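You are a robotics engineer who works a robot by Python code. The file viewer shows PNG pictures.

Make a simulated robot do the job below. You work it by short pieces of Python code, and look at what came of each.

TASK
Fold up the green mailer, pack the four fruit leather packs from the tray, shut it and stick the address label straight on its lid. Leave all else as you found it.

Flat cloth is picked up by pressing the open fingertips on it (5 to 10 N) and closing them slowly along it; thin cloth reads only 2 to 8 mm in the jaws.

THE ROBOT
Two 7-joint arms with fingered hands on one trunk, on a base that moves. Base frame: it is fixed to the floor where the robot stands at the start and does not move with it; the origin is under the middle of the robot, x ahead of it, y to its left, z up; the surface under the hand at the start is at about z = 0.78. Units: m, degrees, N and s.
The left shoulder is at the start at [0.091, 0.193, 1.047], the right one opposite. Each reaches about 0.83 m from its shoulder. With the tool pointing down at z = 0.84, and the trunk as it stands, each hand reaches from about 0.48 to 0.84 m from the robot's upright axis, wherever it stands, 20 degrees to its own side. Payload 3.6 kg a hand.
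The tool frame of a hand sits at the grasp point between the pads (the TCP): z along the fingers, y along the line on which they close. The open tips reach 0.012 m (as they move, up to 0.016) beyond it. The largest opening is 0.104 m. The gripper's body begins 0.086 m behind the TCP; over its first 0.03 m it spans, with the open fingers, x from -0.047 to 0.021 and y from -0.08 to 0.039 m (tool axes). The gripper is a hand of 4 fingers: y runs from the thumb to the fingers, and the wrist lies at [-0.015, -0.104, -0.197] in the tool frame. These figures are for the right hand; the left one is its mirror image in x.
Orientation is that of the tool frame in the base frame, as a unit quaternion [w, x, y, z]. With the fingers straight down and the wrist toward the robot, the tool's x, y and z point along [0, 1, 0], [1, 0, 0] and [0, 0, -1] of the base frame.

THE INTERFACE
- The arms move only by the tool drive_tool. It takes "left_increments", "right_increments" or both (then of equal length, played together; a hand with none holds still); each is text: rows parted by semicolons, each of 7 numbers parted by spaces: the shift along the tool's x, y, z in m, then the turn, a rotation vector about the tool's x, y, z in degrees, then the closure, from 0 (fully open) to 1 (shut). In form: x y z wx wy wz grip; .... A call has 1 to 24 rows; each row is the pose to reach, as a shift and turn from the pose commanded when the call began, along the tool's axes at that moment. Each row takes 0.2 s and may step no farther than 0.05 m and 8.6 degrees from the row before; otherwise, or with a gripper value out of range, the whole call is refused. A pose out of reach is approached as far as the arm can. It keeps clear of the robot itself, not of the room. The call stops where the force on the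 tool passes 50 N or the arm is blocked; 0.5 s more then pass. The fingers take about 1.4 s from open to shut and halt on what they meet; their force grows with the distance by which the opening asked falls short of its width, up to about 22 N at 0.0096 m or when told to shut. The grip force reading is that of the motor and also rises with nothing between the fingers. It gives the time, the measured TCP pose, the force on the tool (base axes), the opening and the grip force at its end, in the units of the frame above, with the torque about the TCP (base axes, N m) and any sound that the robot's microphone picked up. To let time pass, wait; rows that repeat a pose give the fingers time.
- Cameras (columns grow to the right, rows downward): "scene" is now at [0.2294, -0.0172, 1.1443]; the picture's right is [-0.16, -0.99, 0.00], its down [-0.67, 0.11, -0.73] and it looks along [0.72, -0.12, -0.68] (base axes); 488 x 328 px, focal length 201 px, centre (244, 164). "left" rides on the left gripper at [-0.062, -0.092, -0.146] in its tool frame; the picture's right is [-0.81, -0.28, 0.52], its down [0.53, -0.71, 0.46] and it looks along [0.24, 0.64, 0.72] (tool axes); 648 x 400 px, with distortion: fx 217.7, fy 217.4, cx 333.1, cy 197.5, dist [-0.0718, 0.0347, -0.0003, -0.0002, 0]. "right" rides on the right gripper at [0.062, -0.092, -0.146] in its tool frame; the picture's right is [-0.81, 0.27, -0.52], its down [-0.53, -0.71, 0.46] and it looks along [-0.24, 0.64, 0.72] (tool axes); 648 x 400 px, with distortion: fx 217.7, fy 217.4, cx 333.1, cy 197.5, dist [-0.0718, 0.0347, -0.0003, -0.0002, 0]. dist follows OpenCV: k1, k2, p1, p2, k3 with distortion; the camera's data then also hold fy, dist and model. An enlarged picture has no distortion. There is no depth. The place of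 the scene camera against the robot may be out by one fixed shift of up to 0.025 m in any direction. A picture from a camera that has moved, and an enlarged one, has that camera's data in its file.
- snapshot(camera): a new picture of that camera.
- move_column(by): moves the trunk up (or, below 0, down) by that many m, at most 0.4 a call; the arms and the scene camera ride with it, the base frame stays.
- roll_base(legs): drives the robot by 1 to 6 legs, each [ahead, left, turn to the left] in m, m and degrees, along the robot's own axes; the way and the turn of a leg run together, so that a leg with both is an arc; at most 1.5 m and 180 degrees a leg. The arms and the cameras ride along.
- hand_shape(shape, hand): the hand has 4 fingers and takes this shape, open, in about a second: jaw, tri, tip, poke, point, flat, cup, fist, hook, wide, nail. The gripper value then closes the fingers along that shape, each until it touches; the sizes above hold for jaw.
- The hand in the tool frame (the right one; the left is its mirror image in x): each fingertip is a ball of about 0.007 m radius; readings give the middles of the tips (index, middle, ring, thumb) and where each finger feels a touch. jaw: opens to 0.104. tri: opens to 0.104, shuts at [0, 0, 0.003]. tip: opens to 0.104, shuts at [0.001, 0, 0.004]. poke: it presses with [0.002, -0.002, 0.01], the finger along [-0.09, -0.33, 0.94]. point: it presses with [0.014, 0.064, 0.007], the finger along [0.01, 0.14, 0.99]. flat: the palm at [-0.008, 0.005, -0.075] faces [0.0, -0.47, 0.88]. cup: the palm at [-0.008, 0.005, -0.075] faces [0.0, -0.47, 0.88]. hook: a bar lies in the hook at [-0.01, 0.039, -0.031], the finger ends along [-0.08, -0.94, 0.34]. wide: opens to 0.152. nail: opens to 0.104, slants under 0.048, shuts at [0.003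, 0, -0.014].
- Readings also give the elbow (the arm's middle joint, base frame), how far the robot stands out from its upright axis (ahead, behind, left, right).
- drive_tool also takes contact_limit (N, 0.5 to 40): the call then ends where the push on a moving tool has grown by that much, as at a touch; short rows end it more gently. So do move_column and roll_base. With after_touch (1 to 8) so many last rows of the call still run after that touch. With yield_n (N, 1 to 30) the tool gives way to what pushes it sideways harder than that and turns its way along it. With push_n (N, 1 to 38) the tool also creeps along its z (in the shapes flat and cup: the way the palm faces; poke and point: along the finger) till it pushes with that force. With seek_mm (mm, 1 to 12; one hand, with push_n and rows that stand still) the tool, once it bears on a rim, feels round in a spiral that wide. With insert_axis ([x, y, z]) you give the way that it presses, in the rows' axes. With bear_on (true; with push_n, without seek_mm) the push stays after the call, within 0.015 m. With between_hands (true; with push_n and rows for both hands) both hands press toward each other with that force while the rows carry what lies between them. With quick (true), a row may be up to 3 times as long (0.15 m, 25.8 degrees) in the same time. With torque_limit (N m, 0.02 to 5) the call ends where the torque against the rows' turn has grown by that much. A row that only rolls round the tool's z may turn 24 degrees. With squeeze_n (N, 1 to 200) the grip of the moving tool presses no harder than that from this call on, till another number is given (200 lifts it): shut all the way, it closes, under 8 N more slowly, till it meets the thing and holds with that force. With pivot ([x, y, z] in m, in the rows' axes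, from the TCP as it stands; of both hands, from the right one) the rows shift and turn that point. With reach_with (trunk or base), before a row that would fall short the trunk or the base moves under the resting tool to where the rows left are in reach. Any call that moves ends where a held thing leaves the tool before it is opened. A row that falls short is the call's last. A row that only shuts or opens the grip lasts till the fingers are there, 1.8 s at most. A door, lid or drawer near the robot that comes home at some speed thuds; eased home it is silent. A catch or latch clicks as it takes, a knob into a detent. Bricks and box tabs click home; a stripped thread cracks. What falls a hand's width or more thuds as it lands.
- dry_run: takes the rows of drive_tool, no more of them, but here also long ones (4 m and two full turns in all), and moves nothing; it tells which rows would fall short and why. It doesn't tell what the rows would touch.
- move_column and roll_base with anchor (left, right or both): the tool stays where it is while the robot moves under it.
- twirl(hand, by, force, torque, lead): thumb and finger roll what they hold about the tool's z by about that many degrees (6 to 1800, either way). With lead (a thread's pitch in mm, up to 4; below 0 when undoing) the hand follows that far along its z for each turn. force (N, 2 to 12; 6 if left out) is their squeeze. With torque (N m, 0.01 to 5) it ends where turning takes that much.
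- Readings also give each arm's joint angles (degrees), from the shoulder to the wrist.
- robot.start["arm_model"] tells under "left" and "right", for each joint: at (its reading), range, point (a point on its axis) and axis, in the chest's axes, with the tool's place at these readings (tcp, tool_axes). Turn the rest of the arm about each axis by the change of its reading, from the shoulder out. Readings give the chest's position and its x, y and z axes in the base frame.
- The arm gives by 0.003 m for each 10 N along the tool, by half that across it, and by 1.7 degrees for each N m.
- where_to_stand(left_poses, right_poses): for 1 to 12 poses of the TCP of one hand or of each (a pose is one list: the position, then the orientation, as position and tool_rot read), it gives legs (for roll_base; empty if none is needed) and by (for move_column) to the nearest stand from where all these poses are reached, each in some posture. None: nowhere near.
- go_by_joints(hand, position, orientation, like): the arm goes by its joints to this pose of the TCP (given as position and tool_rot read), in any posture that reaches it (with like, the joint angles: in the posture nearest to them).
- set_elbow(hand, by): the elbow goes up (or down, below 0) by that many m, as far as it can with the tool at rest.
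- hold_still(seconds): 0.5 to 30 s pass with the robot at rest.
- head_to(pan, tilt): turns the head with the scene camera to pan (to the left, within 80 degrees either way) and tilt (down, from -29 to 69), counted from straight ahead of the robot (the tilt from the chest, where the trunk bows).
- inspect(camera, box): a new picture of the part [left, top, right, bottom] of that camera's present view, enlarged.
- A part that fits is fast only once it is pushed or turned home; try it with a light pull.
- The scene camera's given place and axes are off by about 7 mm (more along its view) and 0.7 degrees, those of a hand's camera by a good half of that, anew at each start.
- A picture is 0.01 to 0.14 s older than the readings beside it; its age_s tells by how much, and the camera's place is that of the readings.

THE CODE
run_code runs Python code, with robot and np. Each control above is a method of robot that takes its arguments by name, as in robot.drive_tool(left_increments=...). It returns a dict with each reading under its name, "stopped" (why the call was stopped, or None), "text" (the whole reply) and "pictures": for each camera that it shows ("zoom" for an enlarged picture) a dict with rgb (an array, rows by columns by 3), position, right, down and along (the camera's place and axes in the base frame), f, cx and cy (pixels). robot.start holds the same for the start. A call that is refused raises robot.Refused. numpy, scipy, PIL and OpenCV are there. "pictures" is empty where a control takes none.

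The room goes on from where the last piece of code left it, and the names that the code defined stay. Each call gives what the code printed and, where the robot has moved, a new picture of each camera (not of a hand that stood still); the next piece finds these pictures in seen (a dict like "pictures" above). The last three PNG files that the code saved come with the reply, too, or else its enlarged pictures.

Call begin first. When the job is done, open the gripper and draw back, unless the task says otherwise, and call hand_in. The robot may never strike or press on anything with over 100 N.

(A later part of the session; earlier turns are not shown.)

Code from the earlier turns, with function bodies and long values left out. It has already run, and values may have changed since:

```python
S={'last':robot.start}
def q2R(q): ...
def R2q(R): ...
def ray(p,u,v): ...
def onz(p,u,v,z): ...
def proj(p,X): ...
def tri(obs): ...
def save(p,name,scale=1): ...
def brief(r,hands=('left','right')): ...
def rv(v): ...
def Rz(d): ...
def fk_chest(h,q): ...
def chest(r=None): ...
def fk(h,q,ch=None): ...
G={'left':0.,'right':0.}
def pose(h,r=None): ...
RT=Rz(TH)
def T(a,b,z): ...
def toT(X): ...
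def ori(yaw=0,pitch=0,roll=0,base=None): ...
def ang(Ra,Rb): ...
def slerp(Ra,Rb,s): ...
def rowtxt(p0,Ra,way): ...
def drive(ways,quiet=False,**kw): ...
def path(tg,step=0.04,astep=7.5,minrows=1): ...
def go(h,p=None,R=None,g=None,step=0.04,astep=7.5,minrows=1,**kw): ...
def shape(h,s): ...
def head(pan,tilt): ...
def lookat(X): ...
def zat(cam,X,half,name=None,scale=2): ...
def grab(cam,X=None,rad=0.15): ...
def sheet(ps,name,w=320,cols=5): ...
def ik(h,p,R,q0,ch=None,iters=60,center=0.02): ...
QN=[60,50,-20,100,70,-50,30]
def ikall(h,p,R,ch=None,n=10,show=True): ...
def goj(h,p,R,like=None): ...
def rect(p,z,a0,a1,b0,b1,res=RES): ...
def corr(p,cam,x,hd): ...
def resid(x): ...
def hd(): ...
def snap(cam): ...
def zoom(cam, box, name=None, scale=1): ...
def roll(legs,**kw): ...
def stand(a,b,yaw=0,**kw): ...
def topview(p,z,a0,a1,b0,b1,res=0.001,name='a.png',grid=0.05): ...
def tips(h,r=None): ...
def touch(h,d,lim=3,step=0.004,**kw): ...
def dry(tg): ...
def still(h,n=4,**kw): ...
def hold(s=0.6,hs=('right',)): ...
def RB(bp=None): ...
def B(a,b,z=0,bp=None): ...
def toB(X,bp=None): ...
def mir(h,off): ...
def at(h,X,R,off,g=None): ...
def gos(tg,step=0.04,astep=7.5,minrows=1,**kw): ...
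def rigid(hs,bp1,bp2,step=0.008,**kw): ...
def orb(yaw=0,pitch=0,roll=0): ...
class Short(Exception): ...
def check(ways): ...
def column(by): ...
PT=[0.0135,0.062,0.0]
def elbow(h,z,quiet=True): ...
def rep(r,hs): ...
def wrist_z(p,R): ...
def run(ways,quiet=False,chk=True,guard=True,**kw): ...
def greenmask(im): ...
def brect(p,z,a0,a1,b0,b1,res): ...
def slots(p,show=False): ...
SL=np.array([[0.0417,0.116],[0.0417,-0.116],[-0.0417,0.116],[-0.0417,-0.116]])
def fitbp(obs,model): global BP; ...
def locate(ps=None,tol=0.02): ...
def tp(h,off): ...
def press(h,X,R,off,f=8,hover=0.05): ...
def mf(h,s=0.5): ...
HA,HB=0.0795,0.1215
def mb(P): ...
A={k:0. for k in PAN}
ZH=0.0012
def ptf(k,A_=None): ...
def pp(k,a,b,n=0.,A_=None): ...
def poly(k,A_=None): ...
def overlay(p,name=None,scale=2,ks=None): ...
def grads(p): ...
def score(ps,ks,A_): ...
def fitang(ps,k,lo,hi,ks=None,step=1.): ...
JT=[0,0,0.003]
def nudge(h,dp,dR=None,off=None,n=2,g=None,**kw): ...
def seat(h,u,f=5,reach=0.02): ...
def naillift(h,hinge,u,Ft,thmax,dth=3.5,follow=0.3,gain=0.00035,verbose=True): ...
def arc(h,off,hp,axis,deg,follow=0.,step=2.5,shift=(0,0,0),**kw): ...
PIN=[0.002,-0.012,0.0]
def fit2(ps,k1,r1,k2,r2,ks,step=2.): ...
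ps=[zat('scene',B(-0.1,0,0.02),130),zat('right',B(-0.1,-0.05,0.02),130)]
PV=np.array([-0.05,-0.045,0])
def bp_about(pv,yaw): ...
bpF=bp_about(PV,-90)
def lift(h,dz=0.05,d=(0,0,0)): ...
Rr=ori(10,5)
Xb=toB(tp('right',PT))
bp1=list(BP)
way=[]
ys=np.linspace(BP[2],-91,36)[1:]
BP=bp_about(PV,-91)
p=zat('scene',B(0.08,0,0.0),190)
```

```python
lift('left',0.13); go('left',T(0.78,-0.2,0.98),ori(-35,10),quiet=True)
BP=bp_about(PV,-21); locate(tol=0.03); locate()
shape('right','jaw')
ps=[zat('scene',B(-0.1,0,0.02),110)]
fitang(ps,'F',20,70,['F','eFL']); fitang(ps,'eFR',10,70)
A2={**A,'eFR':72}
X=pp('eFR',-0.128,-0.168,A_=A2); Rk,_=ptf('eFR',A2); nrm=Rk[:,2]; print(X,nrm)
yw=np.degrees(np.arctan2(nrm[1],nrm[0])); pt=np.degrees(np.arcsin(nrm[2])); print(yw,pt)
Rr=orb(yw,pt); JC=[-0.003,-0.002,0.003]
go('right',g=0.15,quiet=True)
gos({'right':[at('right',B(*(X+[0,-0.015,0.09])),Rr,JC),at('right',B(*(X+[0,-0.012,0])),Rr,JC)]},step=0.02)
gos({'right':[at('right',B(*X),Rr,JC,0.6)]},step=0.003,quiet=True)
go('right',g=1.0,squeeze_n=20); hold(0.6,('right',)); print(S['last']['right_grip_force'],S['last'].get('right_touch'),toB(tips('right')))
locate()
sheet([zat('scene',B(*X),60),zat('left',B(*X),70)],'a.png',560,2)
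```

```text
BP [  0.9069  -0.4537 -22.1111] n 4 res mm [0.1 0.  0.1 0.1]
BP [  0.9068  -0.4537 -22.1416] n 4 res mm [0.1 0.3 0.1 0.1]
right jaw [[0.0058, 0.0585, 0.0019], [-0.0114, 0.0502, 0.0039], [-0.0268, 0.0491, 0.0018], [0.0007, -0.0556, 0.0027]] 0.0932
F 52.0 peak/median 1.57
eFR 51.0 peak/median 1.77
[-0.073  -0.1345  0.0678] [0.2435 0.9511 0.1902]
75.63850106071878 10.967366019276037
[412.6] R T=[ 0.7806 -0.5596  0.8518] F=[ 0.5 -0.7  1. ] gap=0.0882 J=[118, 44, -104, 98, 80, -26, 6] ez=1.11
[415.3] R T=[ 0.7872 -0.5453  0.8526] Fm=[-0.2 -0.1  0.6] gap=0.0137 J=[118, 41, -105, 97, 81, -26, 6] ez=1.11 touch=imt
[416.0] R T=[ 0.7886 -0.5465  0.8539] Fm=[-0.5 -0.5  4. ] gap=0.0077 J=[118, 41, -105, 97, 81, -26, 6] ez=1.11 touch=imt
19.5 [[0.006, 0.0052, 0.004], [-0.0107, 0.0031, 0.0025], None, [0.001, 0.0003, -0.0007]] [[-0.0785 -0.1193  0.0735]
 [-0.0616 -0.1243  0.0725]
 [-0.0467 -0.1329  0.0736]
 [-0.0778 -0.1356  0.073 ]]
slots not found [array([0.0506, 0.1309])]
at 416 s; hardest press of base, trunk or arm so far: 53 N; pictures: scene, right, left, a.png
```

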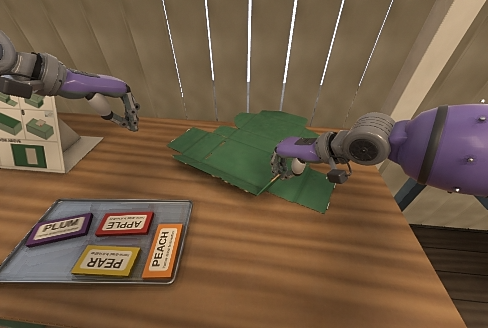

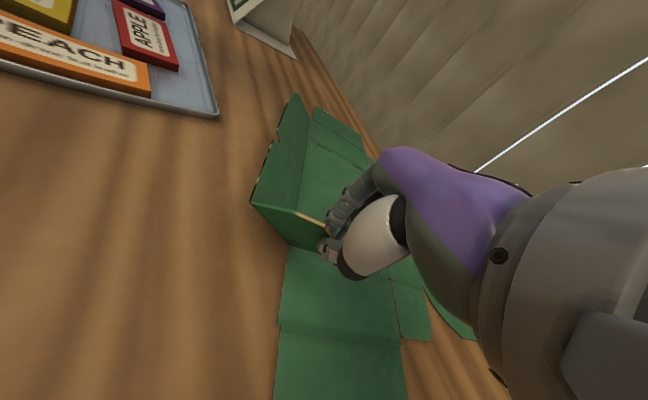

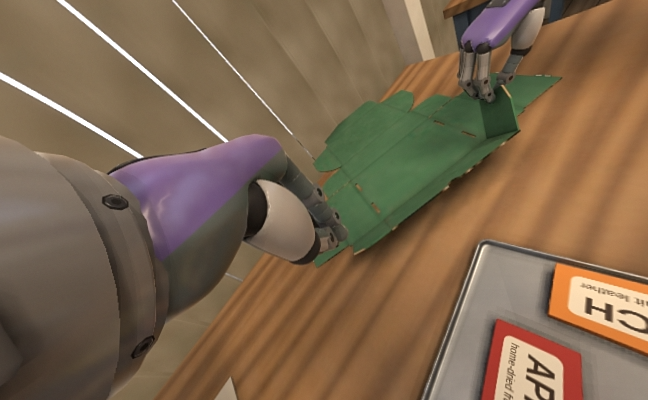

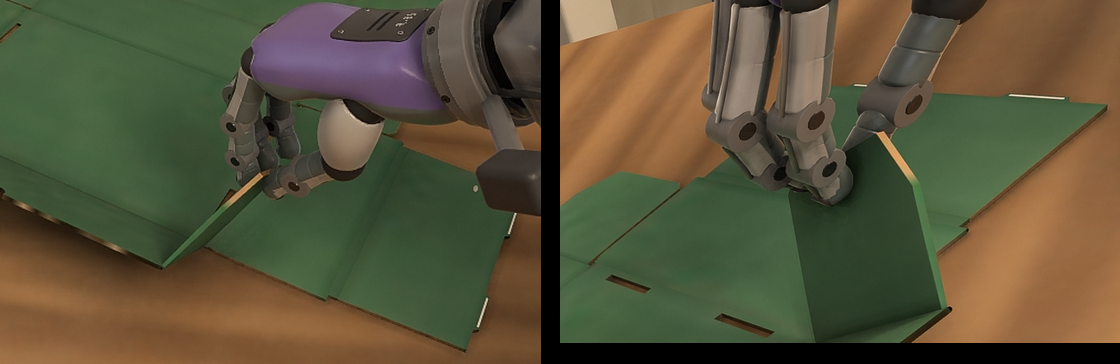

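```python
go('right',g=0.35,quiet=True); lift('right',0.1,(0,-0.02,0))
def relocate(guess_yaws=(0,),ps=None):
    """robust: find the slot pattern wherever it is near the last pose"""
    global BP
    p=ps or zat('scene',B(0,0),110); s=slots(p); best=(0,)
    for i in range(len(s)):
        for j in range(len(s)):
            if i==j: continue
            for m1 in range(4):
                for m2 in range(4):
                    if m1==m2: continue
                    d=s[j]-s[i]; e=SL[m2]-SL[m1]
                    if abs(np.linalg.norm(d)-np.linalg.norm(e))>0.004: continue
                    th=(np.degrees(np.arctan2(d[1],d[0])-np.arctan2(e[1],e[0]))+180)%360-180
                    if abs(th)>35: continue
                    Rm=Rz(th)[:2,:2]; t=s[i]-Rm@SL[m1]; pr=SL@Rm.T+t
                    D=np.linalg.norm(pr[:,None]-s[None],axis=2); ok=D.min(1)<0.005; sc=ok.sum()-np.linalg.norm(t)*5
                    if sc>best[0]: best=(sc,s[D.argmin(1)[ok]],SL[ok])
    if best[0]>0: fitbp(best[1],best[2])
    else: print('no pattern',s)
relocate()
ps=[zat('scene',B(-0.1,0,0.02),110),zat('left',B(-0.1,0,0.02),110),zat('right',B(-0.1,-0.05,0.02),130)]
fit2(ps,'F',(28,50),'eFR',(40,70),['F','eFL','eFR'],step=3)
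sheet([overlay(p,scale=1,ks=['base','F','eFL','eFR']) for p in ps],'a.png',470,3)
```

```text
BP [  0.9172  -0.4396 -24.7156] n 4 res mm [0.6 0.1 0.7 0. ]
F 34.0 eFR 55.0
at 421 s; hardest press of base, trunk or arm so far: 53 N; pictures: scene, right, a.png
```

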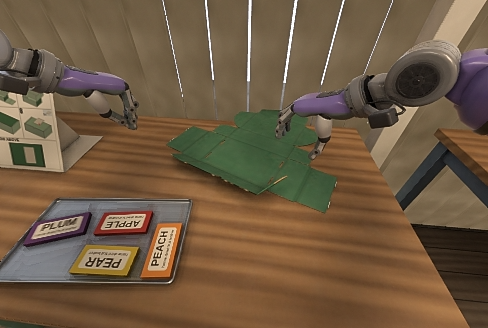

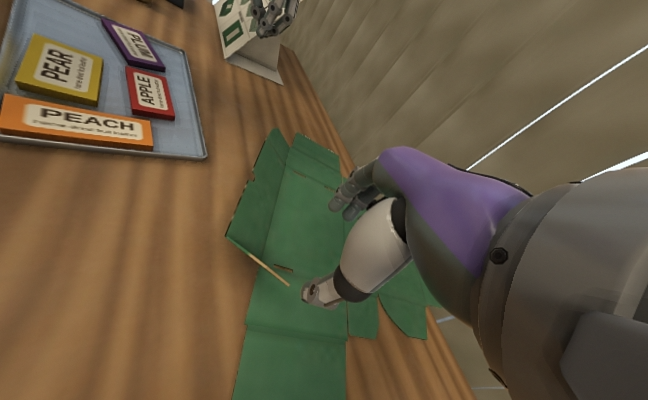

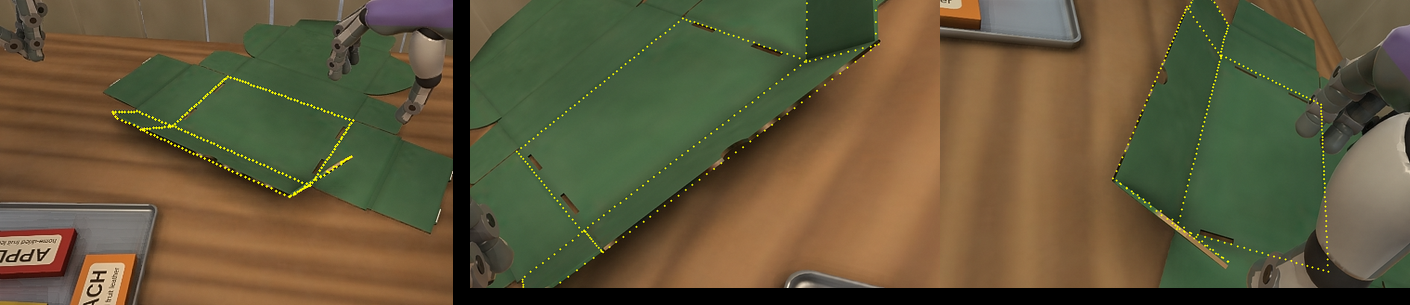

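```python
A['F']=35; A2={**A,'eFR':64}
X=pp('eFR',-0.128,-0.158,A_=A2); Rk,_=ptf('eFR',A2); nrm=Rk[:,2]; print(X,nrm)
yw=np.degrees(np.arctan2(nrm[1],nrm[0])); pt=np.degrees(np.arcsin(nrm[2])); print(yw,pt)
Rr=orb(yw,pt-4); JC=[-0.003,-0.004,0.003]
go('right',g=0.3,quiet=True)
gos({'right':[at('right',B(*(X+[0,-0.012,0.09])),Rr,JC),at('right',B(*(X+[0,-0.008,0])),Rr,JC)]},step=0.02)
gos({'right':[at('right',B(*X),Rr,JC,0.6)]},step=0.003,quiet=True)
go('right',g=1.0,squeeze_n=20); hold(0.6,('right',)); print(S['last']['right_grip_force'],S['last'].get('right_touch'),toB(tips('right')))
relocate()
sheet([zat('scene',B(*X),60),zat('left',B(*X),70)],'a.png',560,2)
```

```text
[-0.0994 -0.1364  0.0574] [0.2514 0.8988 0.3591]
74.370934968927 21.044481235290498
[423.7] R T=[ 0.7674 -0.5241  0.8403] F=[ 0.4 -0.1 -0.3] gap=0.074 J=[111, 43, -100, 105, 49, -25, 35] ez=1.08
[427.1] R T=[ 0.7685 -0.5158  0.8419] Fm=[-0.2 -0.1 -0. ] gap=0.0 J=[111, 42, -100, 105, 49, -25, 35] ez=1.07 touch=imrt
[427.8] R T=[ 0.7684 -0.5157  0.8417] Fm=[ 0.4  0.3 -0.3] gap=0.0 J=[111, 42, -100, 104, 49, -25, 35] ez=1.07 touch=imrt
20.0 [[0.0052, -0.0011, 0.0053], [-0.0105, -0.0028, 0.0044], [-0.0279, -0.0042, 0.0003], [0.0002, -0.0056, 0.0027]] [[-0.1065 -0.1263  0.0594]
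 [-0.0914 -0.1307  0.0596]
 [-0.0756 -0.138   0.0613]
 [-0.1052 -0.1396  0.0562]]
BP [  0.9203  -0.4379 -25.9297] n 2 res mm [0.3 0.3]
at 428 s; hardest press of base, trunk or arm so far: 53 N; pictures: scene, right, a.png
```

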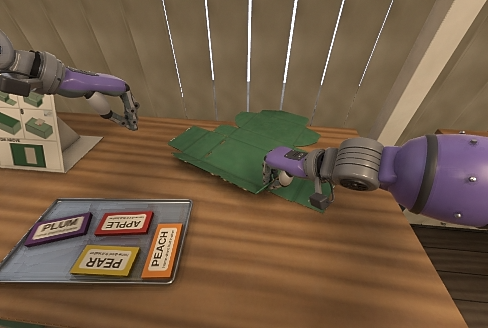

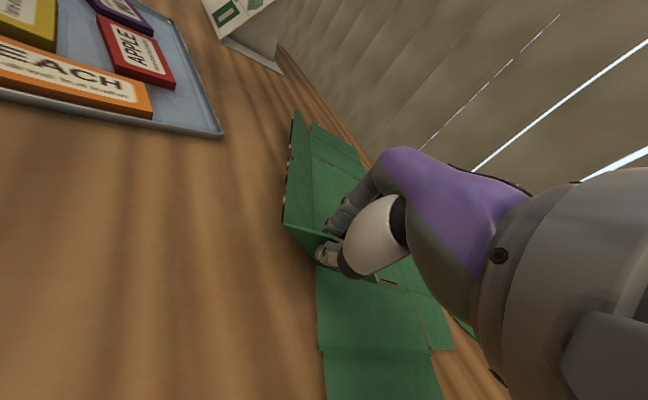

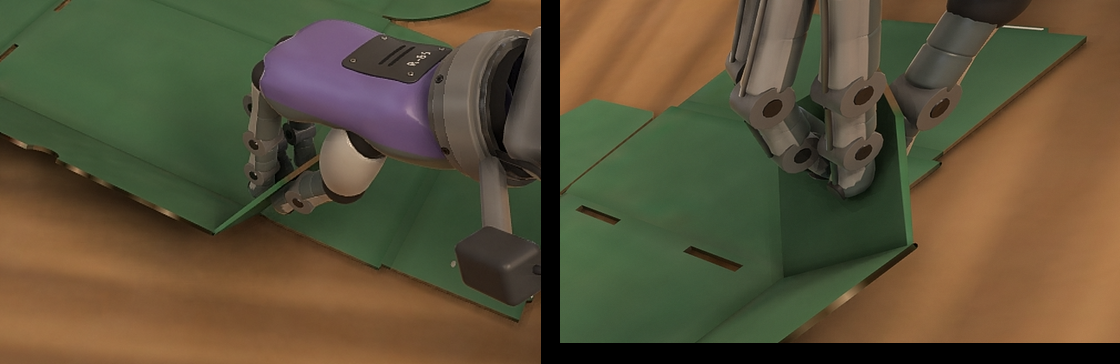

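```python
nudge('right',[0,0,0.002])
bp2=[0.87,-0.53,-58]
rigid(('right',),BP,bp2,step=0.008); BP=bp2; lookat(B(0,0)); relocate()
p=zat('scene',B(0.08,0,0.0),170); overlay(p,'a.png',1.6);
```

```text
[432.7] R T=[ 0.7002 -0.5189  0.8434] F=[-0.1  0.2 -0.6] gap=0.0 J=[94, 38, -87, 128, 13, -76, 77] ez=1.01 touch=imrt
BP [  0.8717  -0.5256 -56.5758] n 2 res mm [0.2 0.2]
at 434 s; hardest press of base, trunk or arm so far: 53 N; pictures: scene, right, a.png
```

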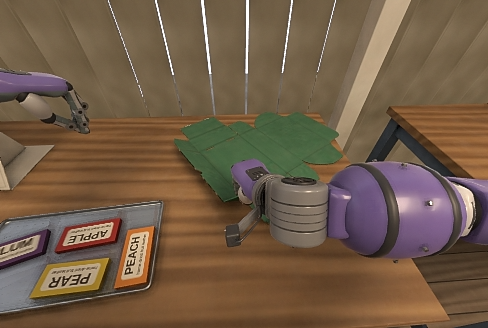

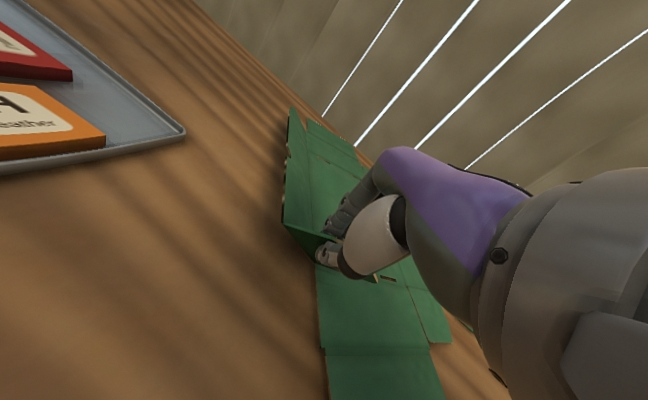

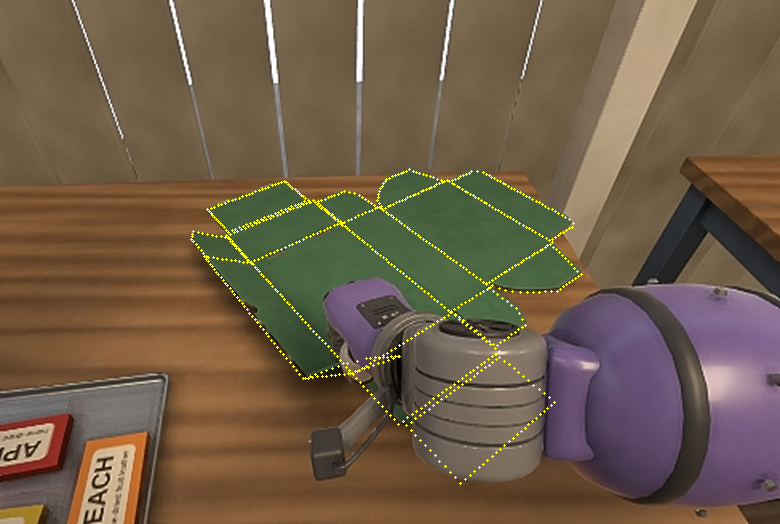

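```python
bp2=[0.85,-0.58,-91]
rigid(('right',),BP,bp2,step=0.008); BP=bp2
go('right',g=0.35,quiet=True); lift('right',0.12,(0,-0.01,0))
gos({'right':[(T(0.76,-0.78,1.0),ori(40,5),None)]})
stand(0.29,-0.62,0); lookat(B(0.08,0)); relocate()
p=zat('scene',B(0.08,0,0.0),200); overlay(p,'a.png',1.6);
```

```text
[439.5] R T=[ 0.7137 -0.4763  0.844 ] F=[-0.  -0.7 -0.4] gap=0.0 J=[106, 12, -98, 111, 23, -109, 112] ez=1.04 touch=imrt
[446.5] R T=[ 0.7596 -0.7782  1.0014] F=[ 0.1 -0.4  0.8] gap=0.0684 J=[133, 71, -95, 100, 104, -55, -14] ez=1.15
base T [ 0.2864 -0.6172] -0.09999999999999964 stopped in leg 1: the robot was blocked (the scanner: something stands in the base's way); the commanded pose is now the measured one
BP [  0.847   -0.58   -91.0532] n 4 res mm [0.3 0.3 0.4 0.1]
at 454 s; hardest press of base, trunk or arm so far: 53 N; pictures: scene, right, left, a.png
```

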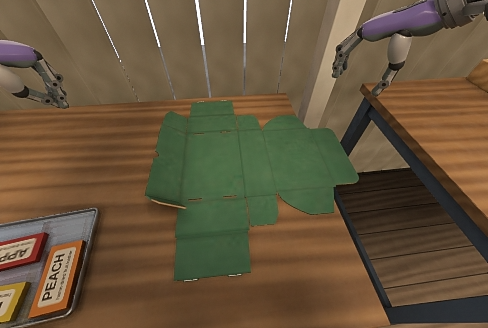

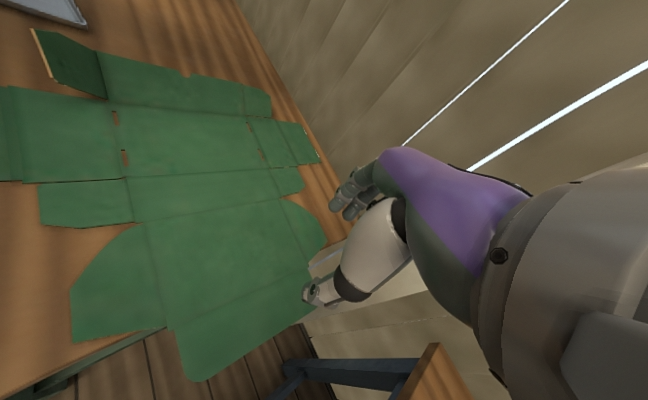

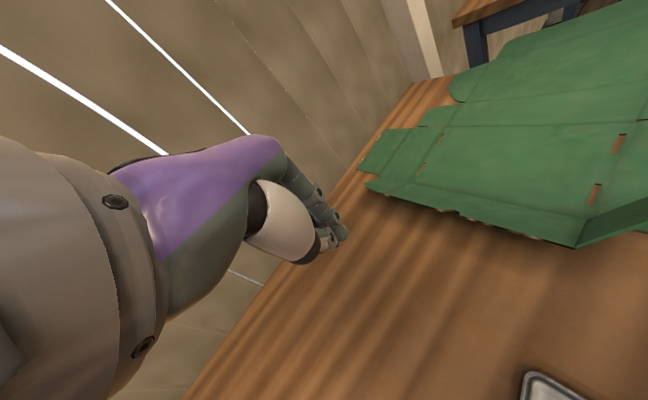

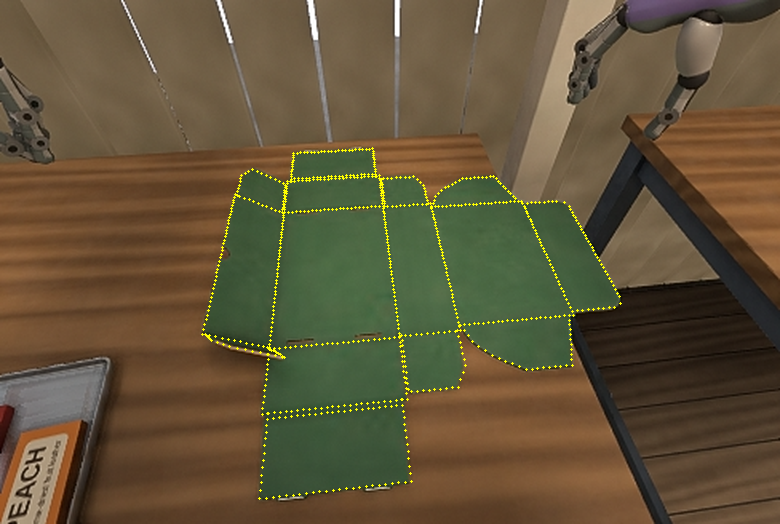

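```python
press('left',B(-0.035,-0.005,0.0),orb(35,5),JT,f=26,hover=0.1)
shape('right','nail'); go('right',g=0.5,quiet=True); hold(0.5,()); NT=np.array(S['last']['right_fingertips'][3]); print(NT,S['last']['right_fingertips'][0])
Rr=orb(170,24)
gos({'right':[at('right',B(0.40,-0.01,0.1),Rr,NT)]})
ps=[zat('scene',B(0.33,0,0.0),90),zat('right',B(0.33,0,0.0),150)]
fitang(ps,'tuck',-15,15,step=1)
sheet([overlay(p,scale=1,ks=['lid','tuck']) for p in ps],'a.png',560,2)
```

```text
[458.4] L T=[ 0.8408 -0.5439  0.7937] F=[-0.6  0.4  0.1] gap=0.0 J=[93, 43, -78, 95, 74, -43, -7] ez=1.02
   STOP stopped in row 4 (left hand): the force on the tool changed by as much as was asked; the commanded pose now li
[459.8] L T=[ 0.8427 -0.5467  0.7922] Fm=[-2.9  1.8 18.1] gap=0.0 J=[92, 42, -78, 94, 74, -42, -8] ez=1.02
    left_still pressing with: 26
right nail [[0.0012, 0.0579, 0.0035], [-0.0093, -0.0044, -0.0426], [-0.0252, -0.008, -0.0518], [-0.0004, -0.0589, 0.0014]] 0.1003
    left_still pressing with: 26
[-0.0003 -0.0344 -0.0112] [0.0005, 0.0327, -0.0121]
[465.3] R T=[ 0.8381 -0.9425  0.8834] F=[-0.1  0.4 -0.2] gap=0.0521 J=[103, 58, -83, 52, 149, -81, -98] ez=1.08
    left_still pressing with: 26
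tuck 1.0 peak/median 2.69
at 465 s; hardest press of base, trunk or arm so far: 53 N; pictures: scene, right, left, a.png
```

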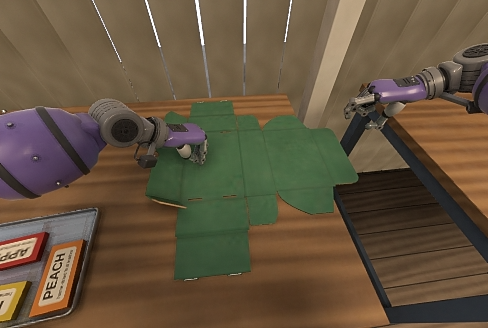

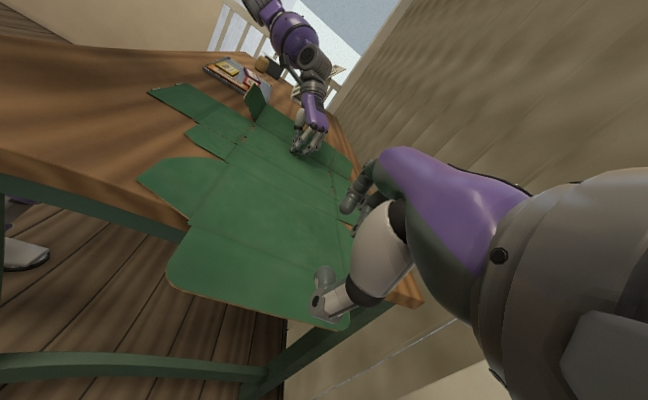

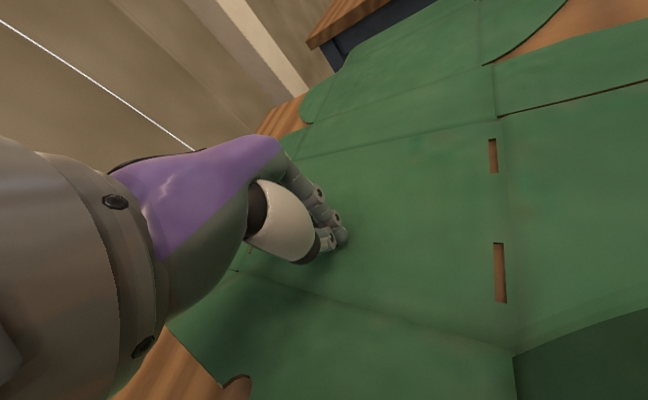

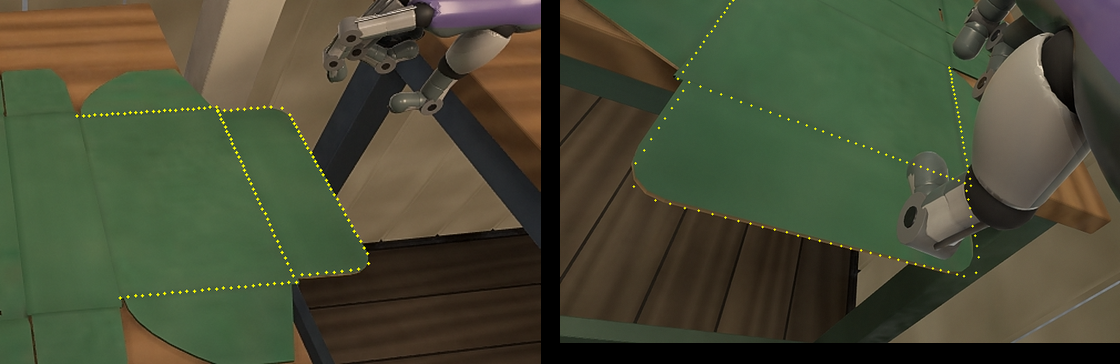

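```python
Rr=orb(152,25)
gos({'right':[at('right',B(0.397,-0.01,0.03),Rr,NT),at('right',B(0.397,-0.01,-0.0095),Rr,NT),at('right',B(0.366,-0.01,-0.0095),Rr,NT)]},step=0.01)
print(toB(tips('right')),toT(S['last']['right_elbow']),S['last'].get('right_touch'))
def lidstate(th):
    e=min(1,th/32.); return {**A,'K':th,'lid':26*e,'tuck':7*e}
def lidway(t0,t1,n):
    return [at('right',B(*pp('tuck',0.364,-0.01,-0.009,lidstate(t))),orb(152,25-12*min(1,t/90)),NT,G['right']) for t in np.linspace(t0,t1,n+1)[1:]]
run({'right':lidway(0,16,10)}); print(mf('right'),S['last'].get('right_touch'))
A.update(lidstate(16))
sheet([overlay(zat('scene',B(0.2,0,0.05),140),scale=1,ks=['K','lid','tuck']),zat('right',tips('right')[3],90)],'a.png',560,2)
```

```text
[469.0] R T=[ 0.8491 -0.9156  0.7751] F=[-0.4  0.4  0.7] gap=0.0521 J=[75, 58, -58, 63, 142, -55, -94] ez=1.01
    left_still pressing with: 26
[[ 0.3137  0.0193  0.0199]
 [ 0.3602  0.0039  0.0362]
 [ 0.3732  0.0159  0.042 ]
 [ 0.3673 -0.0084 -0.0094]] [ 0.5047 -1.0587  1.0078] None
[472.0] R T=[ 0.8492 -0.8877  0.8993] F=[ 0.5  0.2 -1.2] gap=0.0521 J=[87, 67, -61, 83, 131, -52, -68] ez=1.06 touch=t
    left_still pressing with: 26
[ 0.676  -0.7332 -1.02  ] [None, None, None, [0.0016, -0.0293, -0.0168]]
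at 472 s; hardest press of base, trunk or arm so far: 53 N; pictures: scene, right, a.png
```

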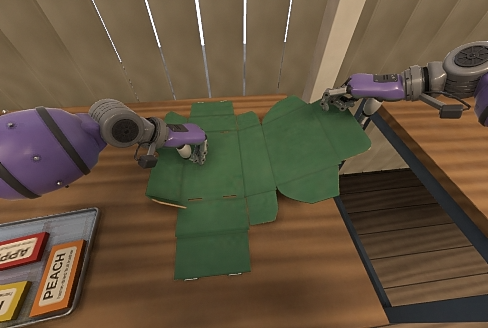

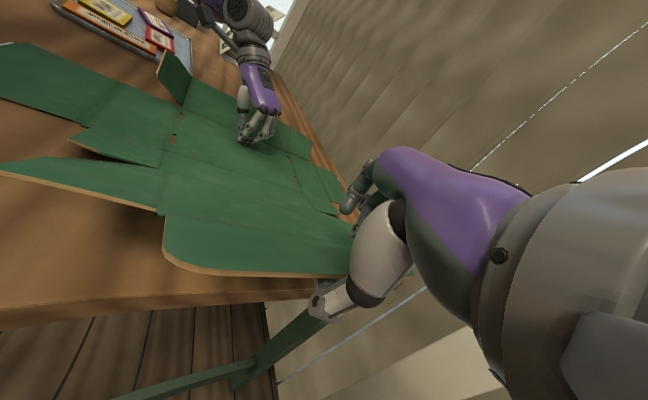

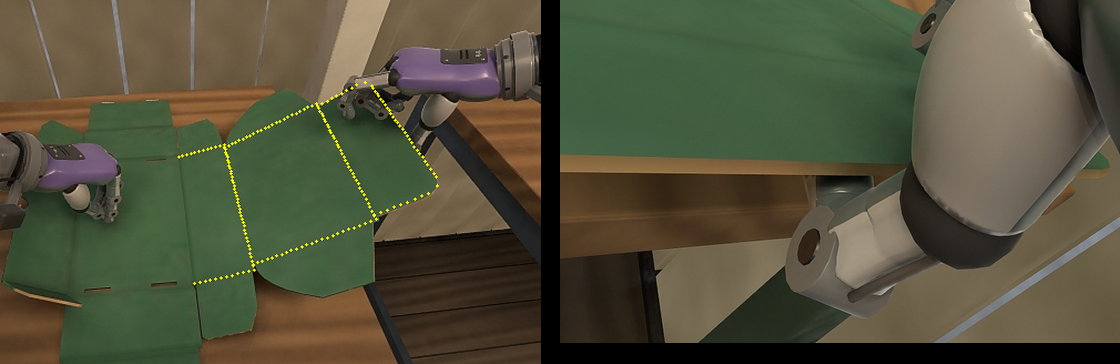

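```python
for t0,t1,n in ((16,32,10),(32,55,10),(55,75,9),(75,92,8)):
    run({'right':lidway(t0,t1,n)},quiet=True); print(t1,np.round(mf('right'),1),S['last'].get('right_touch'),S['last']['right_joint angles'])
    if not S['last'].get('right_touch'): break
A.update(lidstate(t1))
ps=[zat('scene',B(0.05,0,0.12),170)]
sheet([overlay(p,scale=1.5,ks=['base','K','lid','tuck','eKR','dR']) for p in ps],'a.png',730,1)
```

```text
32 [ 0.6  0.1 -0.5] [None, None, None, [0.005, -0.0285, -0.0131]] [103.9, 63.8, -64.9, 95.8, 117.2, -52.0, -39.8]
55 [ 1.   0.2 -0.4] [None, None, None, [0.0074, -0.0293, -0.0081]] [114.4, 51.5, -68.8, 99.2, 103.2, -53.4, -16.8]
75 [ 1.2  0.6 -0. ] [None, None, None, [0.0085, -0.0302, -0.0046]] [122.1, 37.4, -75.7, 96.1, 94.6, -52.9, -2.2]
92 [0.3 0.1 0.1] [None, None, None, [0.008, -0.0307, -0.0048]] [122.6, 24.0, -79.4, 89.9, 87.0, -52.1, 6.2]
at 484 s; hardest press of base, trunk or arm so far: 53 N; pictures: scene, right, a.png
```

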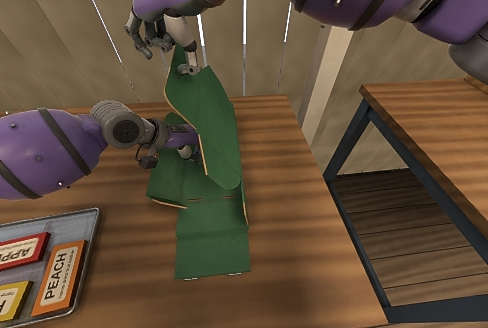

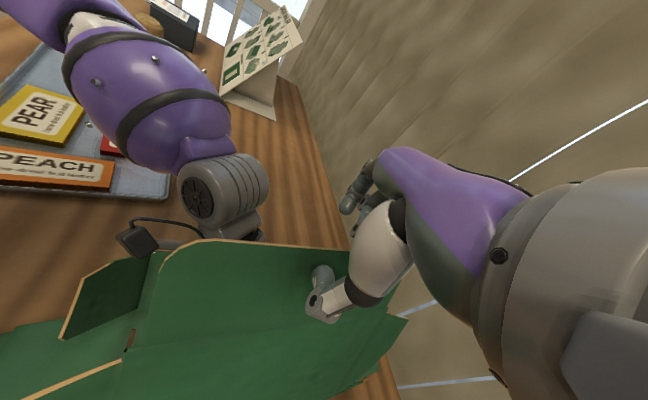

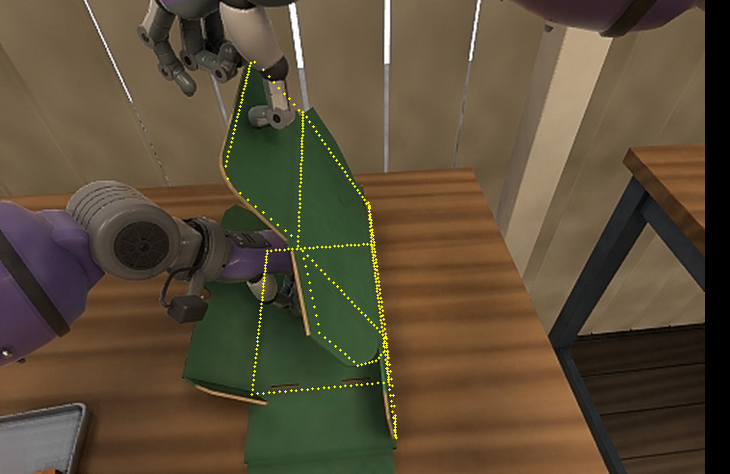

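```python
way=[]
for s in np.linspace(0,1.1,14)[1:]:
    st={**A,'K':92-32*s,'lid':26*(1-s),'tuck':7*(1-s)}; way.append(at('right',B(*pp('tuck',0.364,-0.01,-0.009,st)),orb(152,13),NT,G['right']))
run({'right':way}); print(S['last'].get('right_touch'))
lift('right',0.04,(0.03,0,0))
gos({'right':[(B(0.36,-0.08,0.28),orb(140,10),None),(B(0.36,-0.1,0.15),orb(140,10),None)]})
A.update({'K':60,'lid':0,'tuck':0}); relocate()
ps=[zat('scene',B(0.13,0,0.12),170),zat('right',B(0.13,0,0.1),200)]
fitang(ps,'K',40,80,['K','eKR','eKL']); fitang(ps,'lid',-15,25,['lid','dR','dL','tuck']); fitang(ps,'tuck',-15,15);fitang(ps,'dR',-15,15)
sheet([overlay(p,scale=1.3,ks=['base','K','lid','tuck','eKR','dR']) for p in ps],'a.png',650,2)
```

```text
[488.4] R T=[ 0.8491 -0.7988  1.0038] F=[ 0.4 -0.8 -0.1] gap=0.0523 J=[109, 60, -68, 95, 109, -59, -32] ez=1.11 touch=r
    left_still pressing with: 26
[None, None, [-0.0269, -0.0019, -0.0314], None]
[492.4] R T=[ 0.7405 -0.9374  0.9319] F=[0.2 0.6 0.1] gap=0.0523 J=[93, 91, -70, 111, 119, -45, -44] ez=1.14
    left_still pressing with: 26
BP [  0.8471  -0.5798 -91.0835] n 3 res mm [0.1 0.3 0.3]
K 47.0 peak/median 1.63
lid 14.0 peak/median 1.86
tuck -2.0 peak/median 1.94
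dR 4.0 peak/median 1.44
at 492 s; hardest press of base, trunk or arm so far: 53 N; pictures: scene, right, a.png
```

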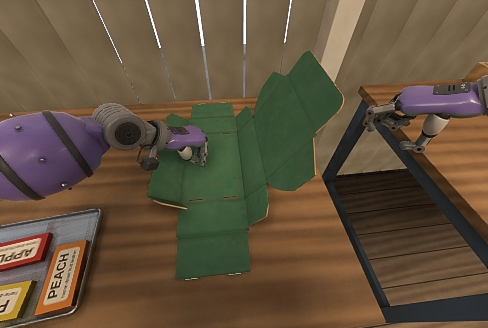

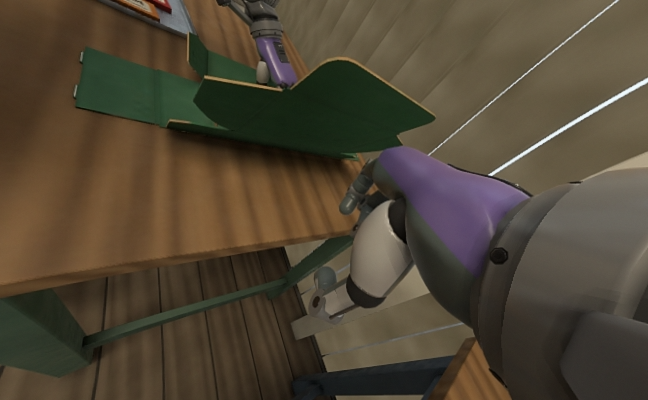

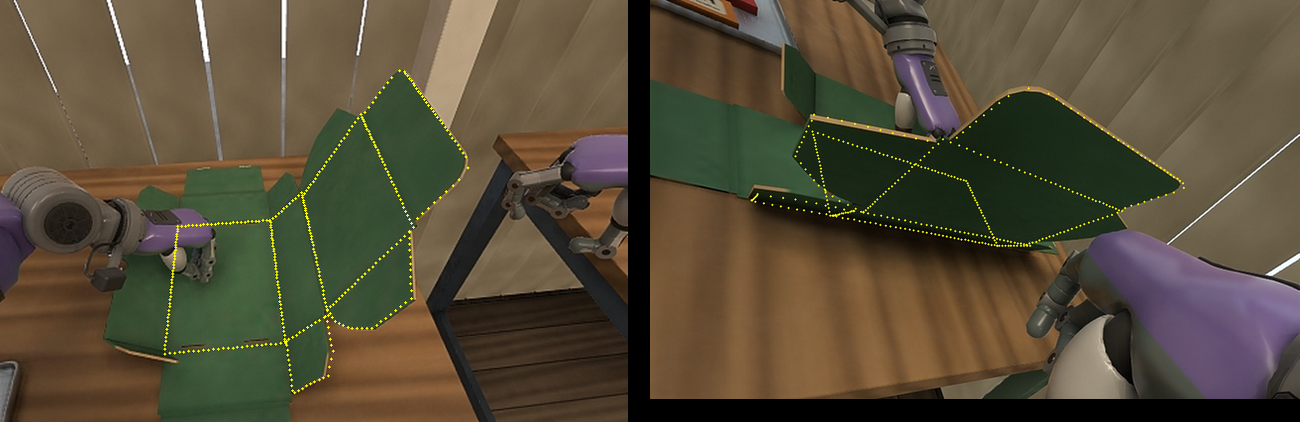

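```python
shape('right','point')
def Kpt(t,r=0.066,b=-0.005): return B(*pp('K',HA+r,b,-0.009,{**A,'K':t}))
Rr=orb(165,27)
gos({'right':[at('right',B(0.27,-0.02,0.06),Rr,PT),at('right',B(0.16,-0.005,0.04),Rr,PT),at('right',Kpt(42),Rr,PT)]},step=0.02)
def wallang(h,hinge,u,roff=0.009):
    n=toB(tips(h)[0]); v=np.array([n@u-hinge,n[2]-ZH]); r=np.linalg.norm(v); th=np.arctan2(v[1],v[0])+np.arcsin(roff/r)
    F=np.array(S['last'][h+'_mean force'])@RB(); tq=-(v[0]*F[2]-v[1]*(F@u))
    return round(float(np.degrees(th)),1),round(float(tq),3)
uK=np.array([1.,0,0]); cur=42
def sweepK(t1):
    global cur
    n=max(2,int(abs(t1-cur)/2.5)); run({'right':[at('right',Kpt(t),Rr,PT,G['right']) for t in np.linspace(cur,t1,n+1)[1:]]},quiet=True); cur=t1
for t in (55,65,75,85,95,105,115):
    sweepK(t); mf('right',1.0); print(t,wallang('right',HA,uK),S['last'].get('right_touch') and S['last']['right_touch'][0])
for s in (3,6,10):
    mf('right',s); print('hold',s,wallang('right',HA,uK))
ps=[zat('scene',B(0.0,0,0.1),150)]; A['K']=112
sheet([overlay(p,scale=1.5,ks=['base','K','lid','tuck','eKR','dR']) for p in ps],'a.png',730,1)
```

```text
right point [[0.0138, 0.0641, -0.0007], [-0.0094, -0.0069, -0.0547], [-0.0248, -0.0104, -0.0605], [0.0194, 0.033, -0.0277]] 0.0002
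[498.5] R T=[ 0.8377 -0.7714  0.789 ] F=[-0.2  0.5  0. ] gap=0.0961 J=[80, 50, -68, 74, 137, -49, -88] ez=1.00
    left_still pressing with: 26
55 (55.4, -0.007) None
65 (65.7, 0.048) [0.0192, 0.0686, -0.0038]
75 (76.7, 0.107) [0.019, 0.0671, 0.006]
85 (83.6, 0.133) [0.0186, 0.0687, 0.0049]
95 (95.4, 0.157) [0.0191, 0.0686, 0.0047]
105 (105.4, 0.156) [0.0172, 0.0667, 0.0054]
115 (115.0, 0.197) [0.0194, 0.0676, 0.0055]
hold 3 (115.7, 0.149)
hold 6 (115.4, 0.126)
hold 10 (115.1, 0.099)
at 533 s; hardest press of base, trunk or arm so far: 53 N; pictures: scene, right, a.png
```

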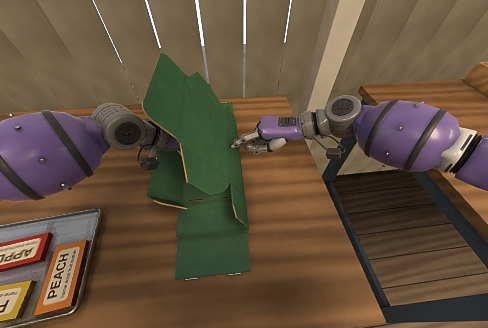

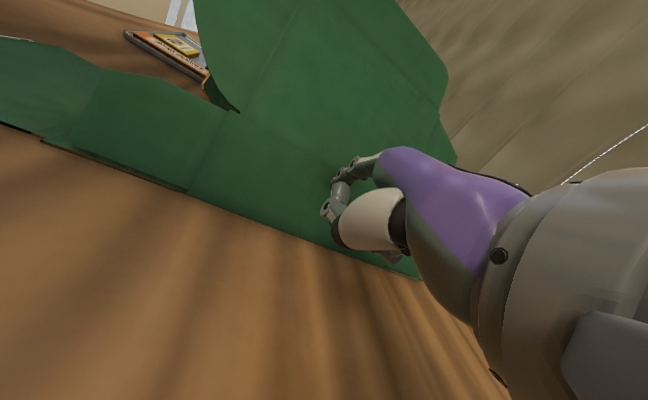

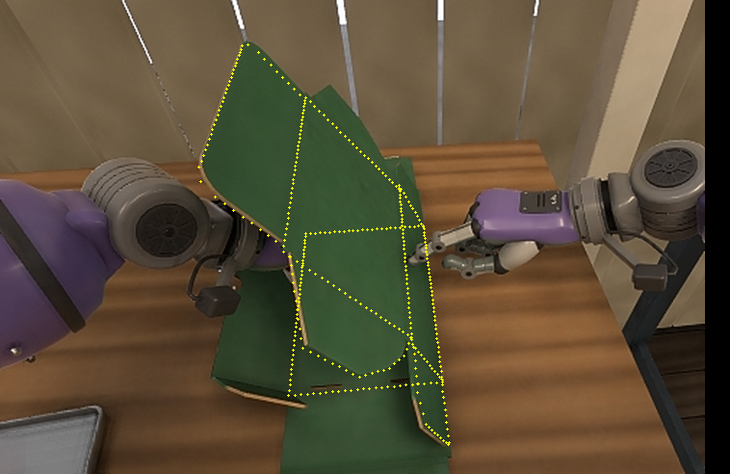

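```python
for s in (10,10,10):
    mf('right',s); print('hold',s,wallang('right',HA,uK))
for t in (105,97,90,83,76):
    sweepK(t); mf('right',1.0); tc=S['last'].get('right_touch'); print(t,wallang('right',HA,uK),tc and tc[0])
    if not tc: break
sweepK(60)
ps=[zat('scene',B(0.05,0,0.12),160),zat('right',B(0.08,-0.08,0.05),200)]
fitang(ps,'K',60,110,['K','eKR','eKL']); fitang(ps,'lid',-15,35,['lid','dR','dL','tuck'])
sheet([overlay(p,scale=1.3,ks=['base','K','lid','tuck','eKR','dR']) for p in ps],'a.png',650,2)
```

```text
hold 10 (114.8, 0.107)
hold 10 (115.7, 0.104)
hold 10 (115.7, 0.107)
105 (106.3, 0.053) [0.0191, 0.068, 0.0056]
97 (96.1, 0.023) [0.0195, 0.0677, 0.0061]
90 (91.6, 0.002) None
K 92.0 peak/median 1.39
lid 8.0 peak/median 1.7
at 572 s; hardest press of base, trunk or arm so far: 53 N; pictures: scene, right, a.png
```

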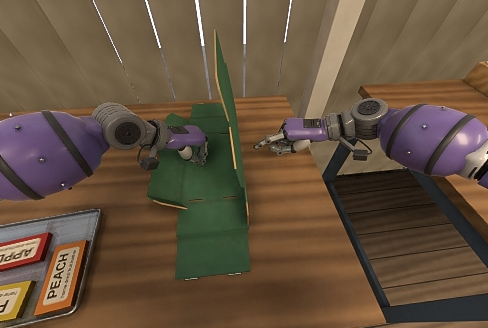

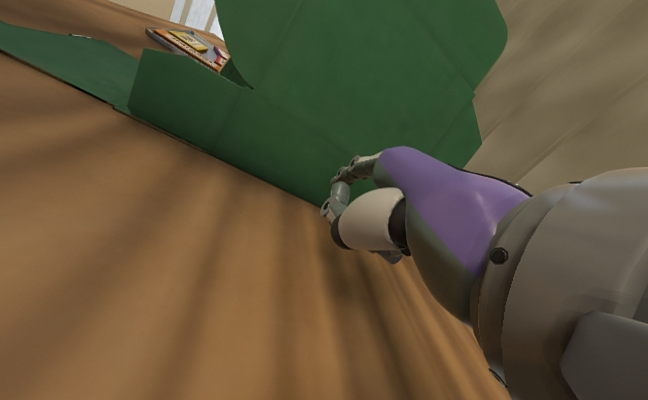

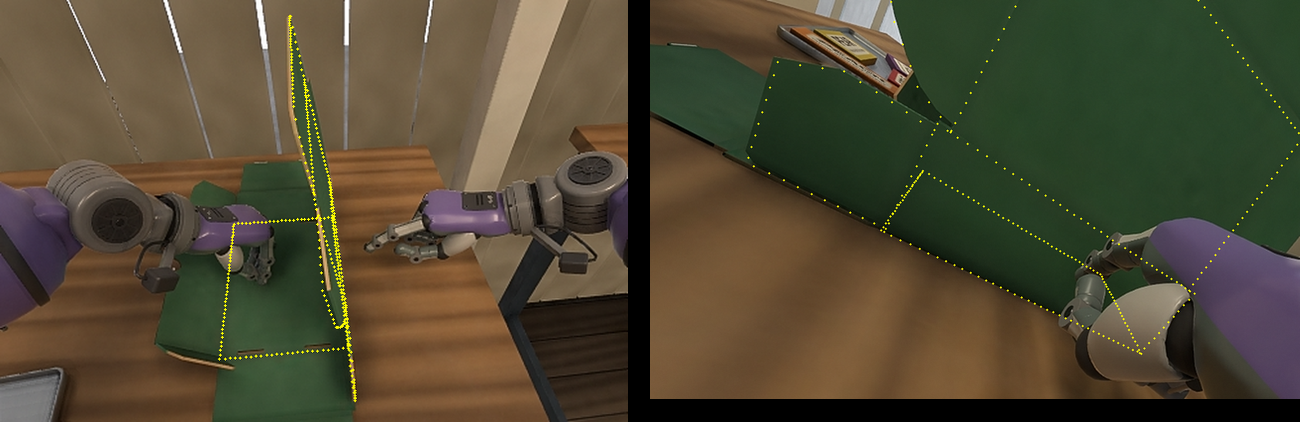

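```python
gos({'right':[at('right',B(0.27,-0.05,0.08),Rr,PT),(B(0.25,-0.28,0.2),orb(130,10),None)]})
lift('left',0.1,(-0.03,0,0)); go('left',T(0.78,-0.28,1.0),ori(-35,10),quiet=True)
shape('right','jaw'); go('right',g=0.3,quiet=True)
relocate()
ps=[zat('scene',B(-0.1,0,0.02),110),zat('left',B(-0.1,0,0.02),110),zat('right',B(-0.1,-0.05,0.02),130)]
fit2(ps,'F',(26,44),'eFR',(45,75),['F','eFL','eFR'],step=3)
ps2=[zat('scene',B(0.05,0,0.12),160),zat('left',B(0.08,0,0.1),200)]
fitang(ps2,'K',70,110,['K','eKR','eKL']); fitang(ps2,'lid',-15,35,['lid','dR','dL','tuck'])
sheet([overlay(p,scale=1,ks=['base','F','eFL','eFR']) for p in ps]+[overlay(p,scale=1) for p in ps2],'a.png',470,3)
```

```text
Traceback (most recent call last):
  File "code65", line 2, in <module>
    gos({'right':[at('right',B(0.27,-0.05,0.08),Rr,PT),(B(0.25,-0.28,0.2),orb(130,10),None)]})
    ~~~^^^^^^^^^^^^^^^^^^^^^^^^^^^^^^^^^^^^^^^^^^^^^^^^^^^^^^^^^^^^^^^^^^^^^^^^^^^^^^^^^^^^^^^
  File "code24", line 15, in gos
    def gos(tg,step=0.04,astep=7.5,minrows=1,**kw): return run(path(tg,step,astep,minrows),**kw)
                                                           ~~~^^^^^^^^^^^^^^^^^^^^^^^^^^^^^^^^^^
  File "code32", line 24, in run
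    if t: raise Short(t[:700])
          ^^^^^^^^^^^^^^^^^^^^
Short: right hand would fall short: row 10, 11, 12 (row 10: joint 4 at its end (1 is at the shoulder); short by 0.005 m and 1.0 degrees; the last pose is in reach with the trunk moved by 0.15 m; with reach_with the robot looks for a place from which the rows are in reach)
right fingertips at the last pose, as now bent (base frame): [[0.384, -0.902, 0.991], [0.322, -0.956, 1.035], [0.325, -0.971, 1.041], [0.35, -0.914, 1.012]]
at 572 s; hardest press of base, trunk or arm so far: 53 N; pictures: scene
```

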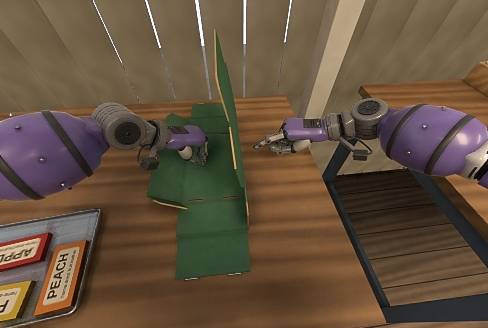

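```python
gos({'right':[at('right',B(0.27,-0.05,0.08),Rr,PT),(T(0.78,-0.88,0.98),ori(35,10),None)]})
lift('left',0.1,(-0.03,0,0)); go('left',T(0.78,-0.28,1.0),ori(-35,10),quiet=True)
stand(0.19,-0.56,0); lookat(B(0,0,0.05))
shape('right','jaw'); go('right',g=0.3,quiet=True)
relocate()
ps=[zat('scene',B(-0.1,0,0.02),110),zat('left',B(-0.1,0,0.02),110)]
fit2(ps,'F',(26,44),'eFR',(45,75),['F','eFL','eFR'],step=3)
ps2=[zat('scene',B(0.05,0,0.12),160),zat('left',B(0.08,0,0.1),200)]
fitang(ps2,'K',70,110,['K','eKR','eKL']); fitang(ps2,'lid',-15,35,['lid','dR','dL','tuck'])
sheet([overlay(p,scale=1,ks=['base','F','eFL','eFR']) for p in ps]+[overlay(p,scale=1) for p in ps2],'a.png',470,2)
```

```text
[575.7] R T=[ 0.7808 -0.879   0.9792] F=[ 0.4 -0.5  0.4] gap=0.0961 J=[98, 82, -63, 118, 90, -49, 0] ez=1.13
    left_still pressing with: 26
base T [ 0.1882 -0.5533] 0.10000000000000142 None
right jaw [[0.0071, 0.057, 0.0033], [-0.0109, 0.0558, 0.0037], [-0.0285, 0.0545, 0.0021], [0.0008, -0.0538, 0.0029]] 0.0963
BP [  0.8482  -0.5805 -91.0298] n 3 res mm [0.3 0.2 0. ]
F 38.0 eFR 54.0
K 90.0 peak/median 1.16
lid 10.0 peak/median 2.18
at 587 s; hardest press of base, trunk or arm so far: 53 N; pictures: scene, right, left, a.png
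```

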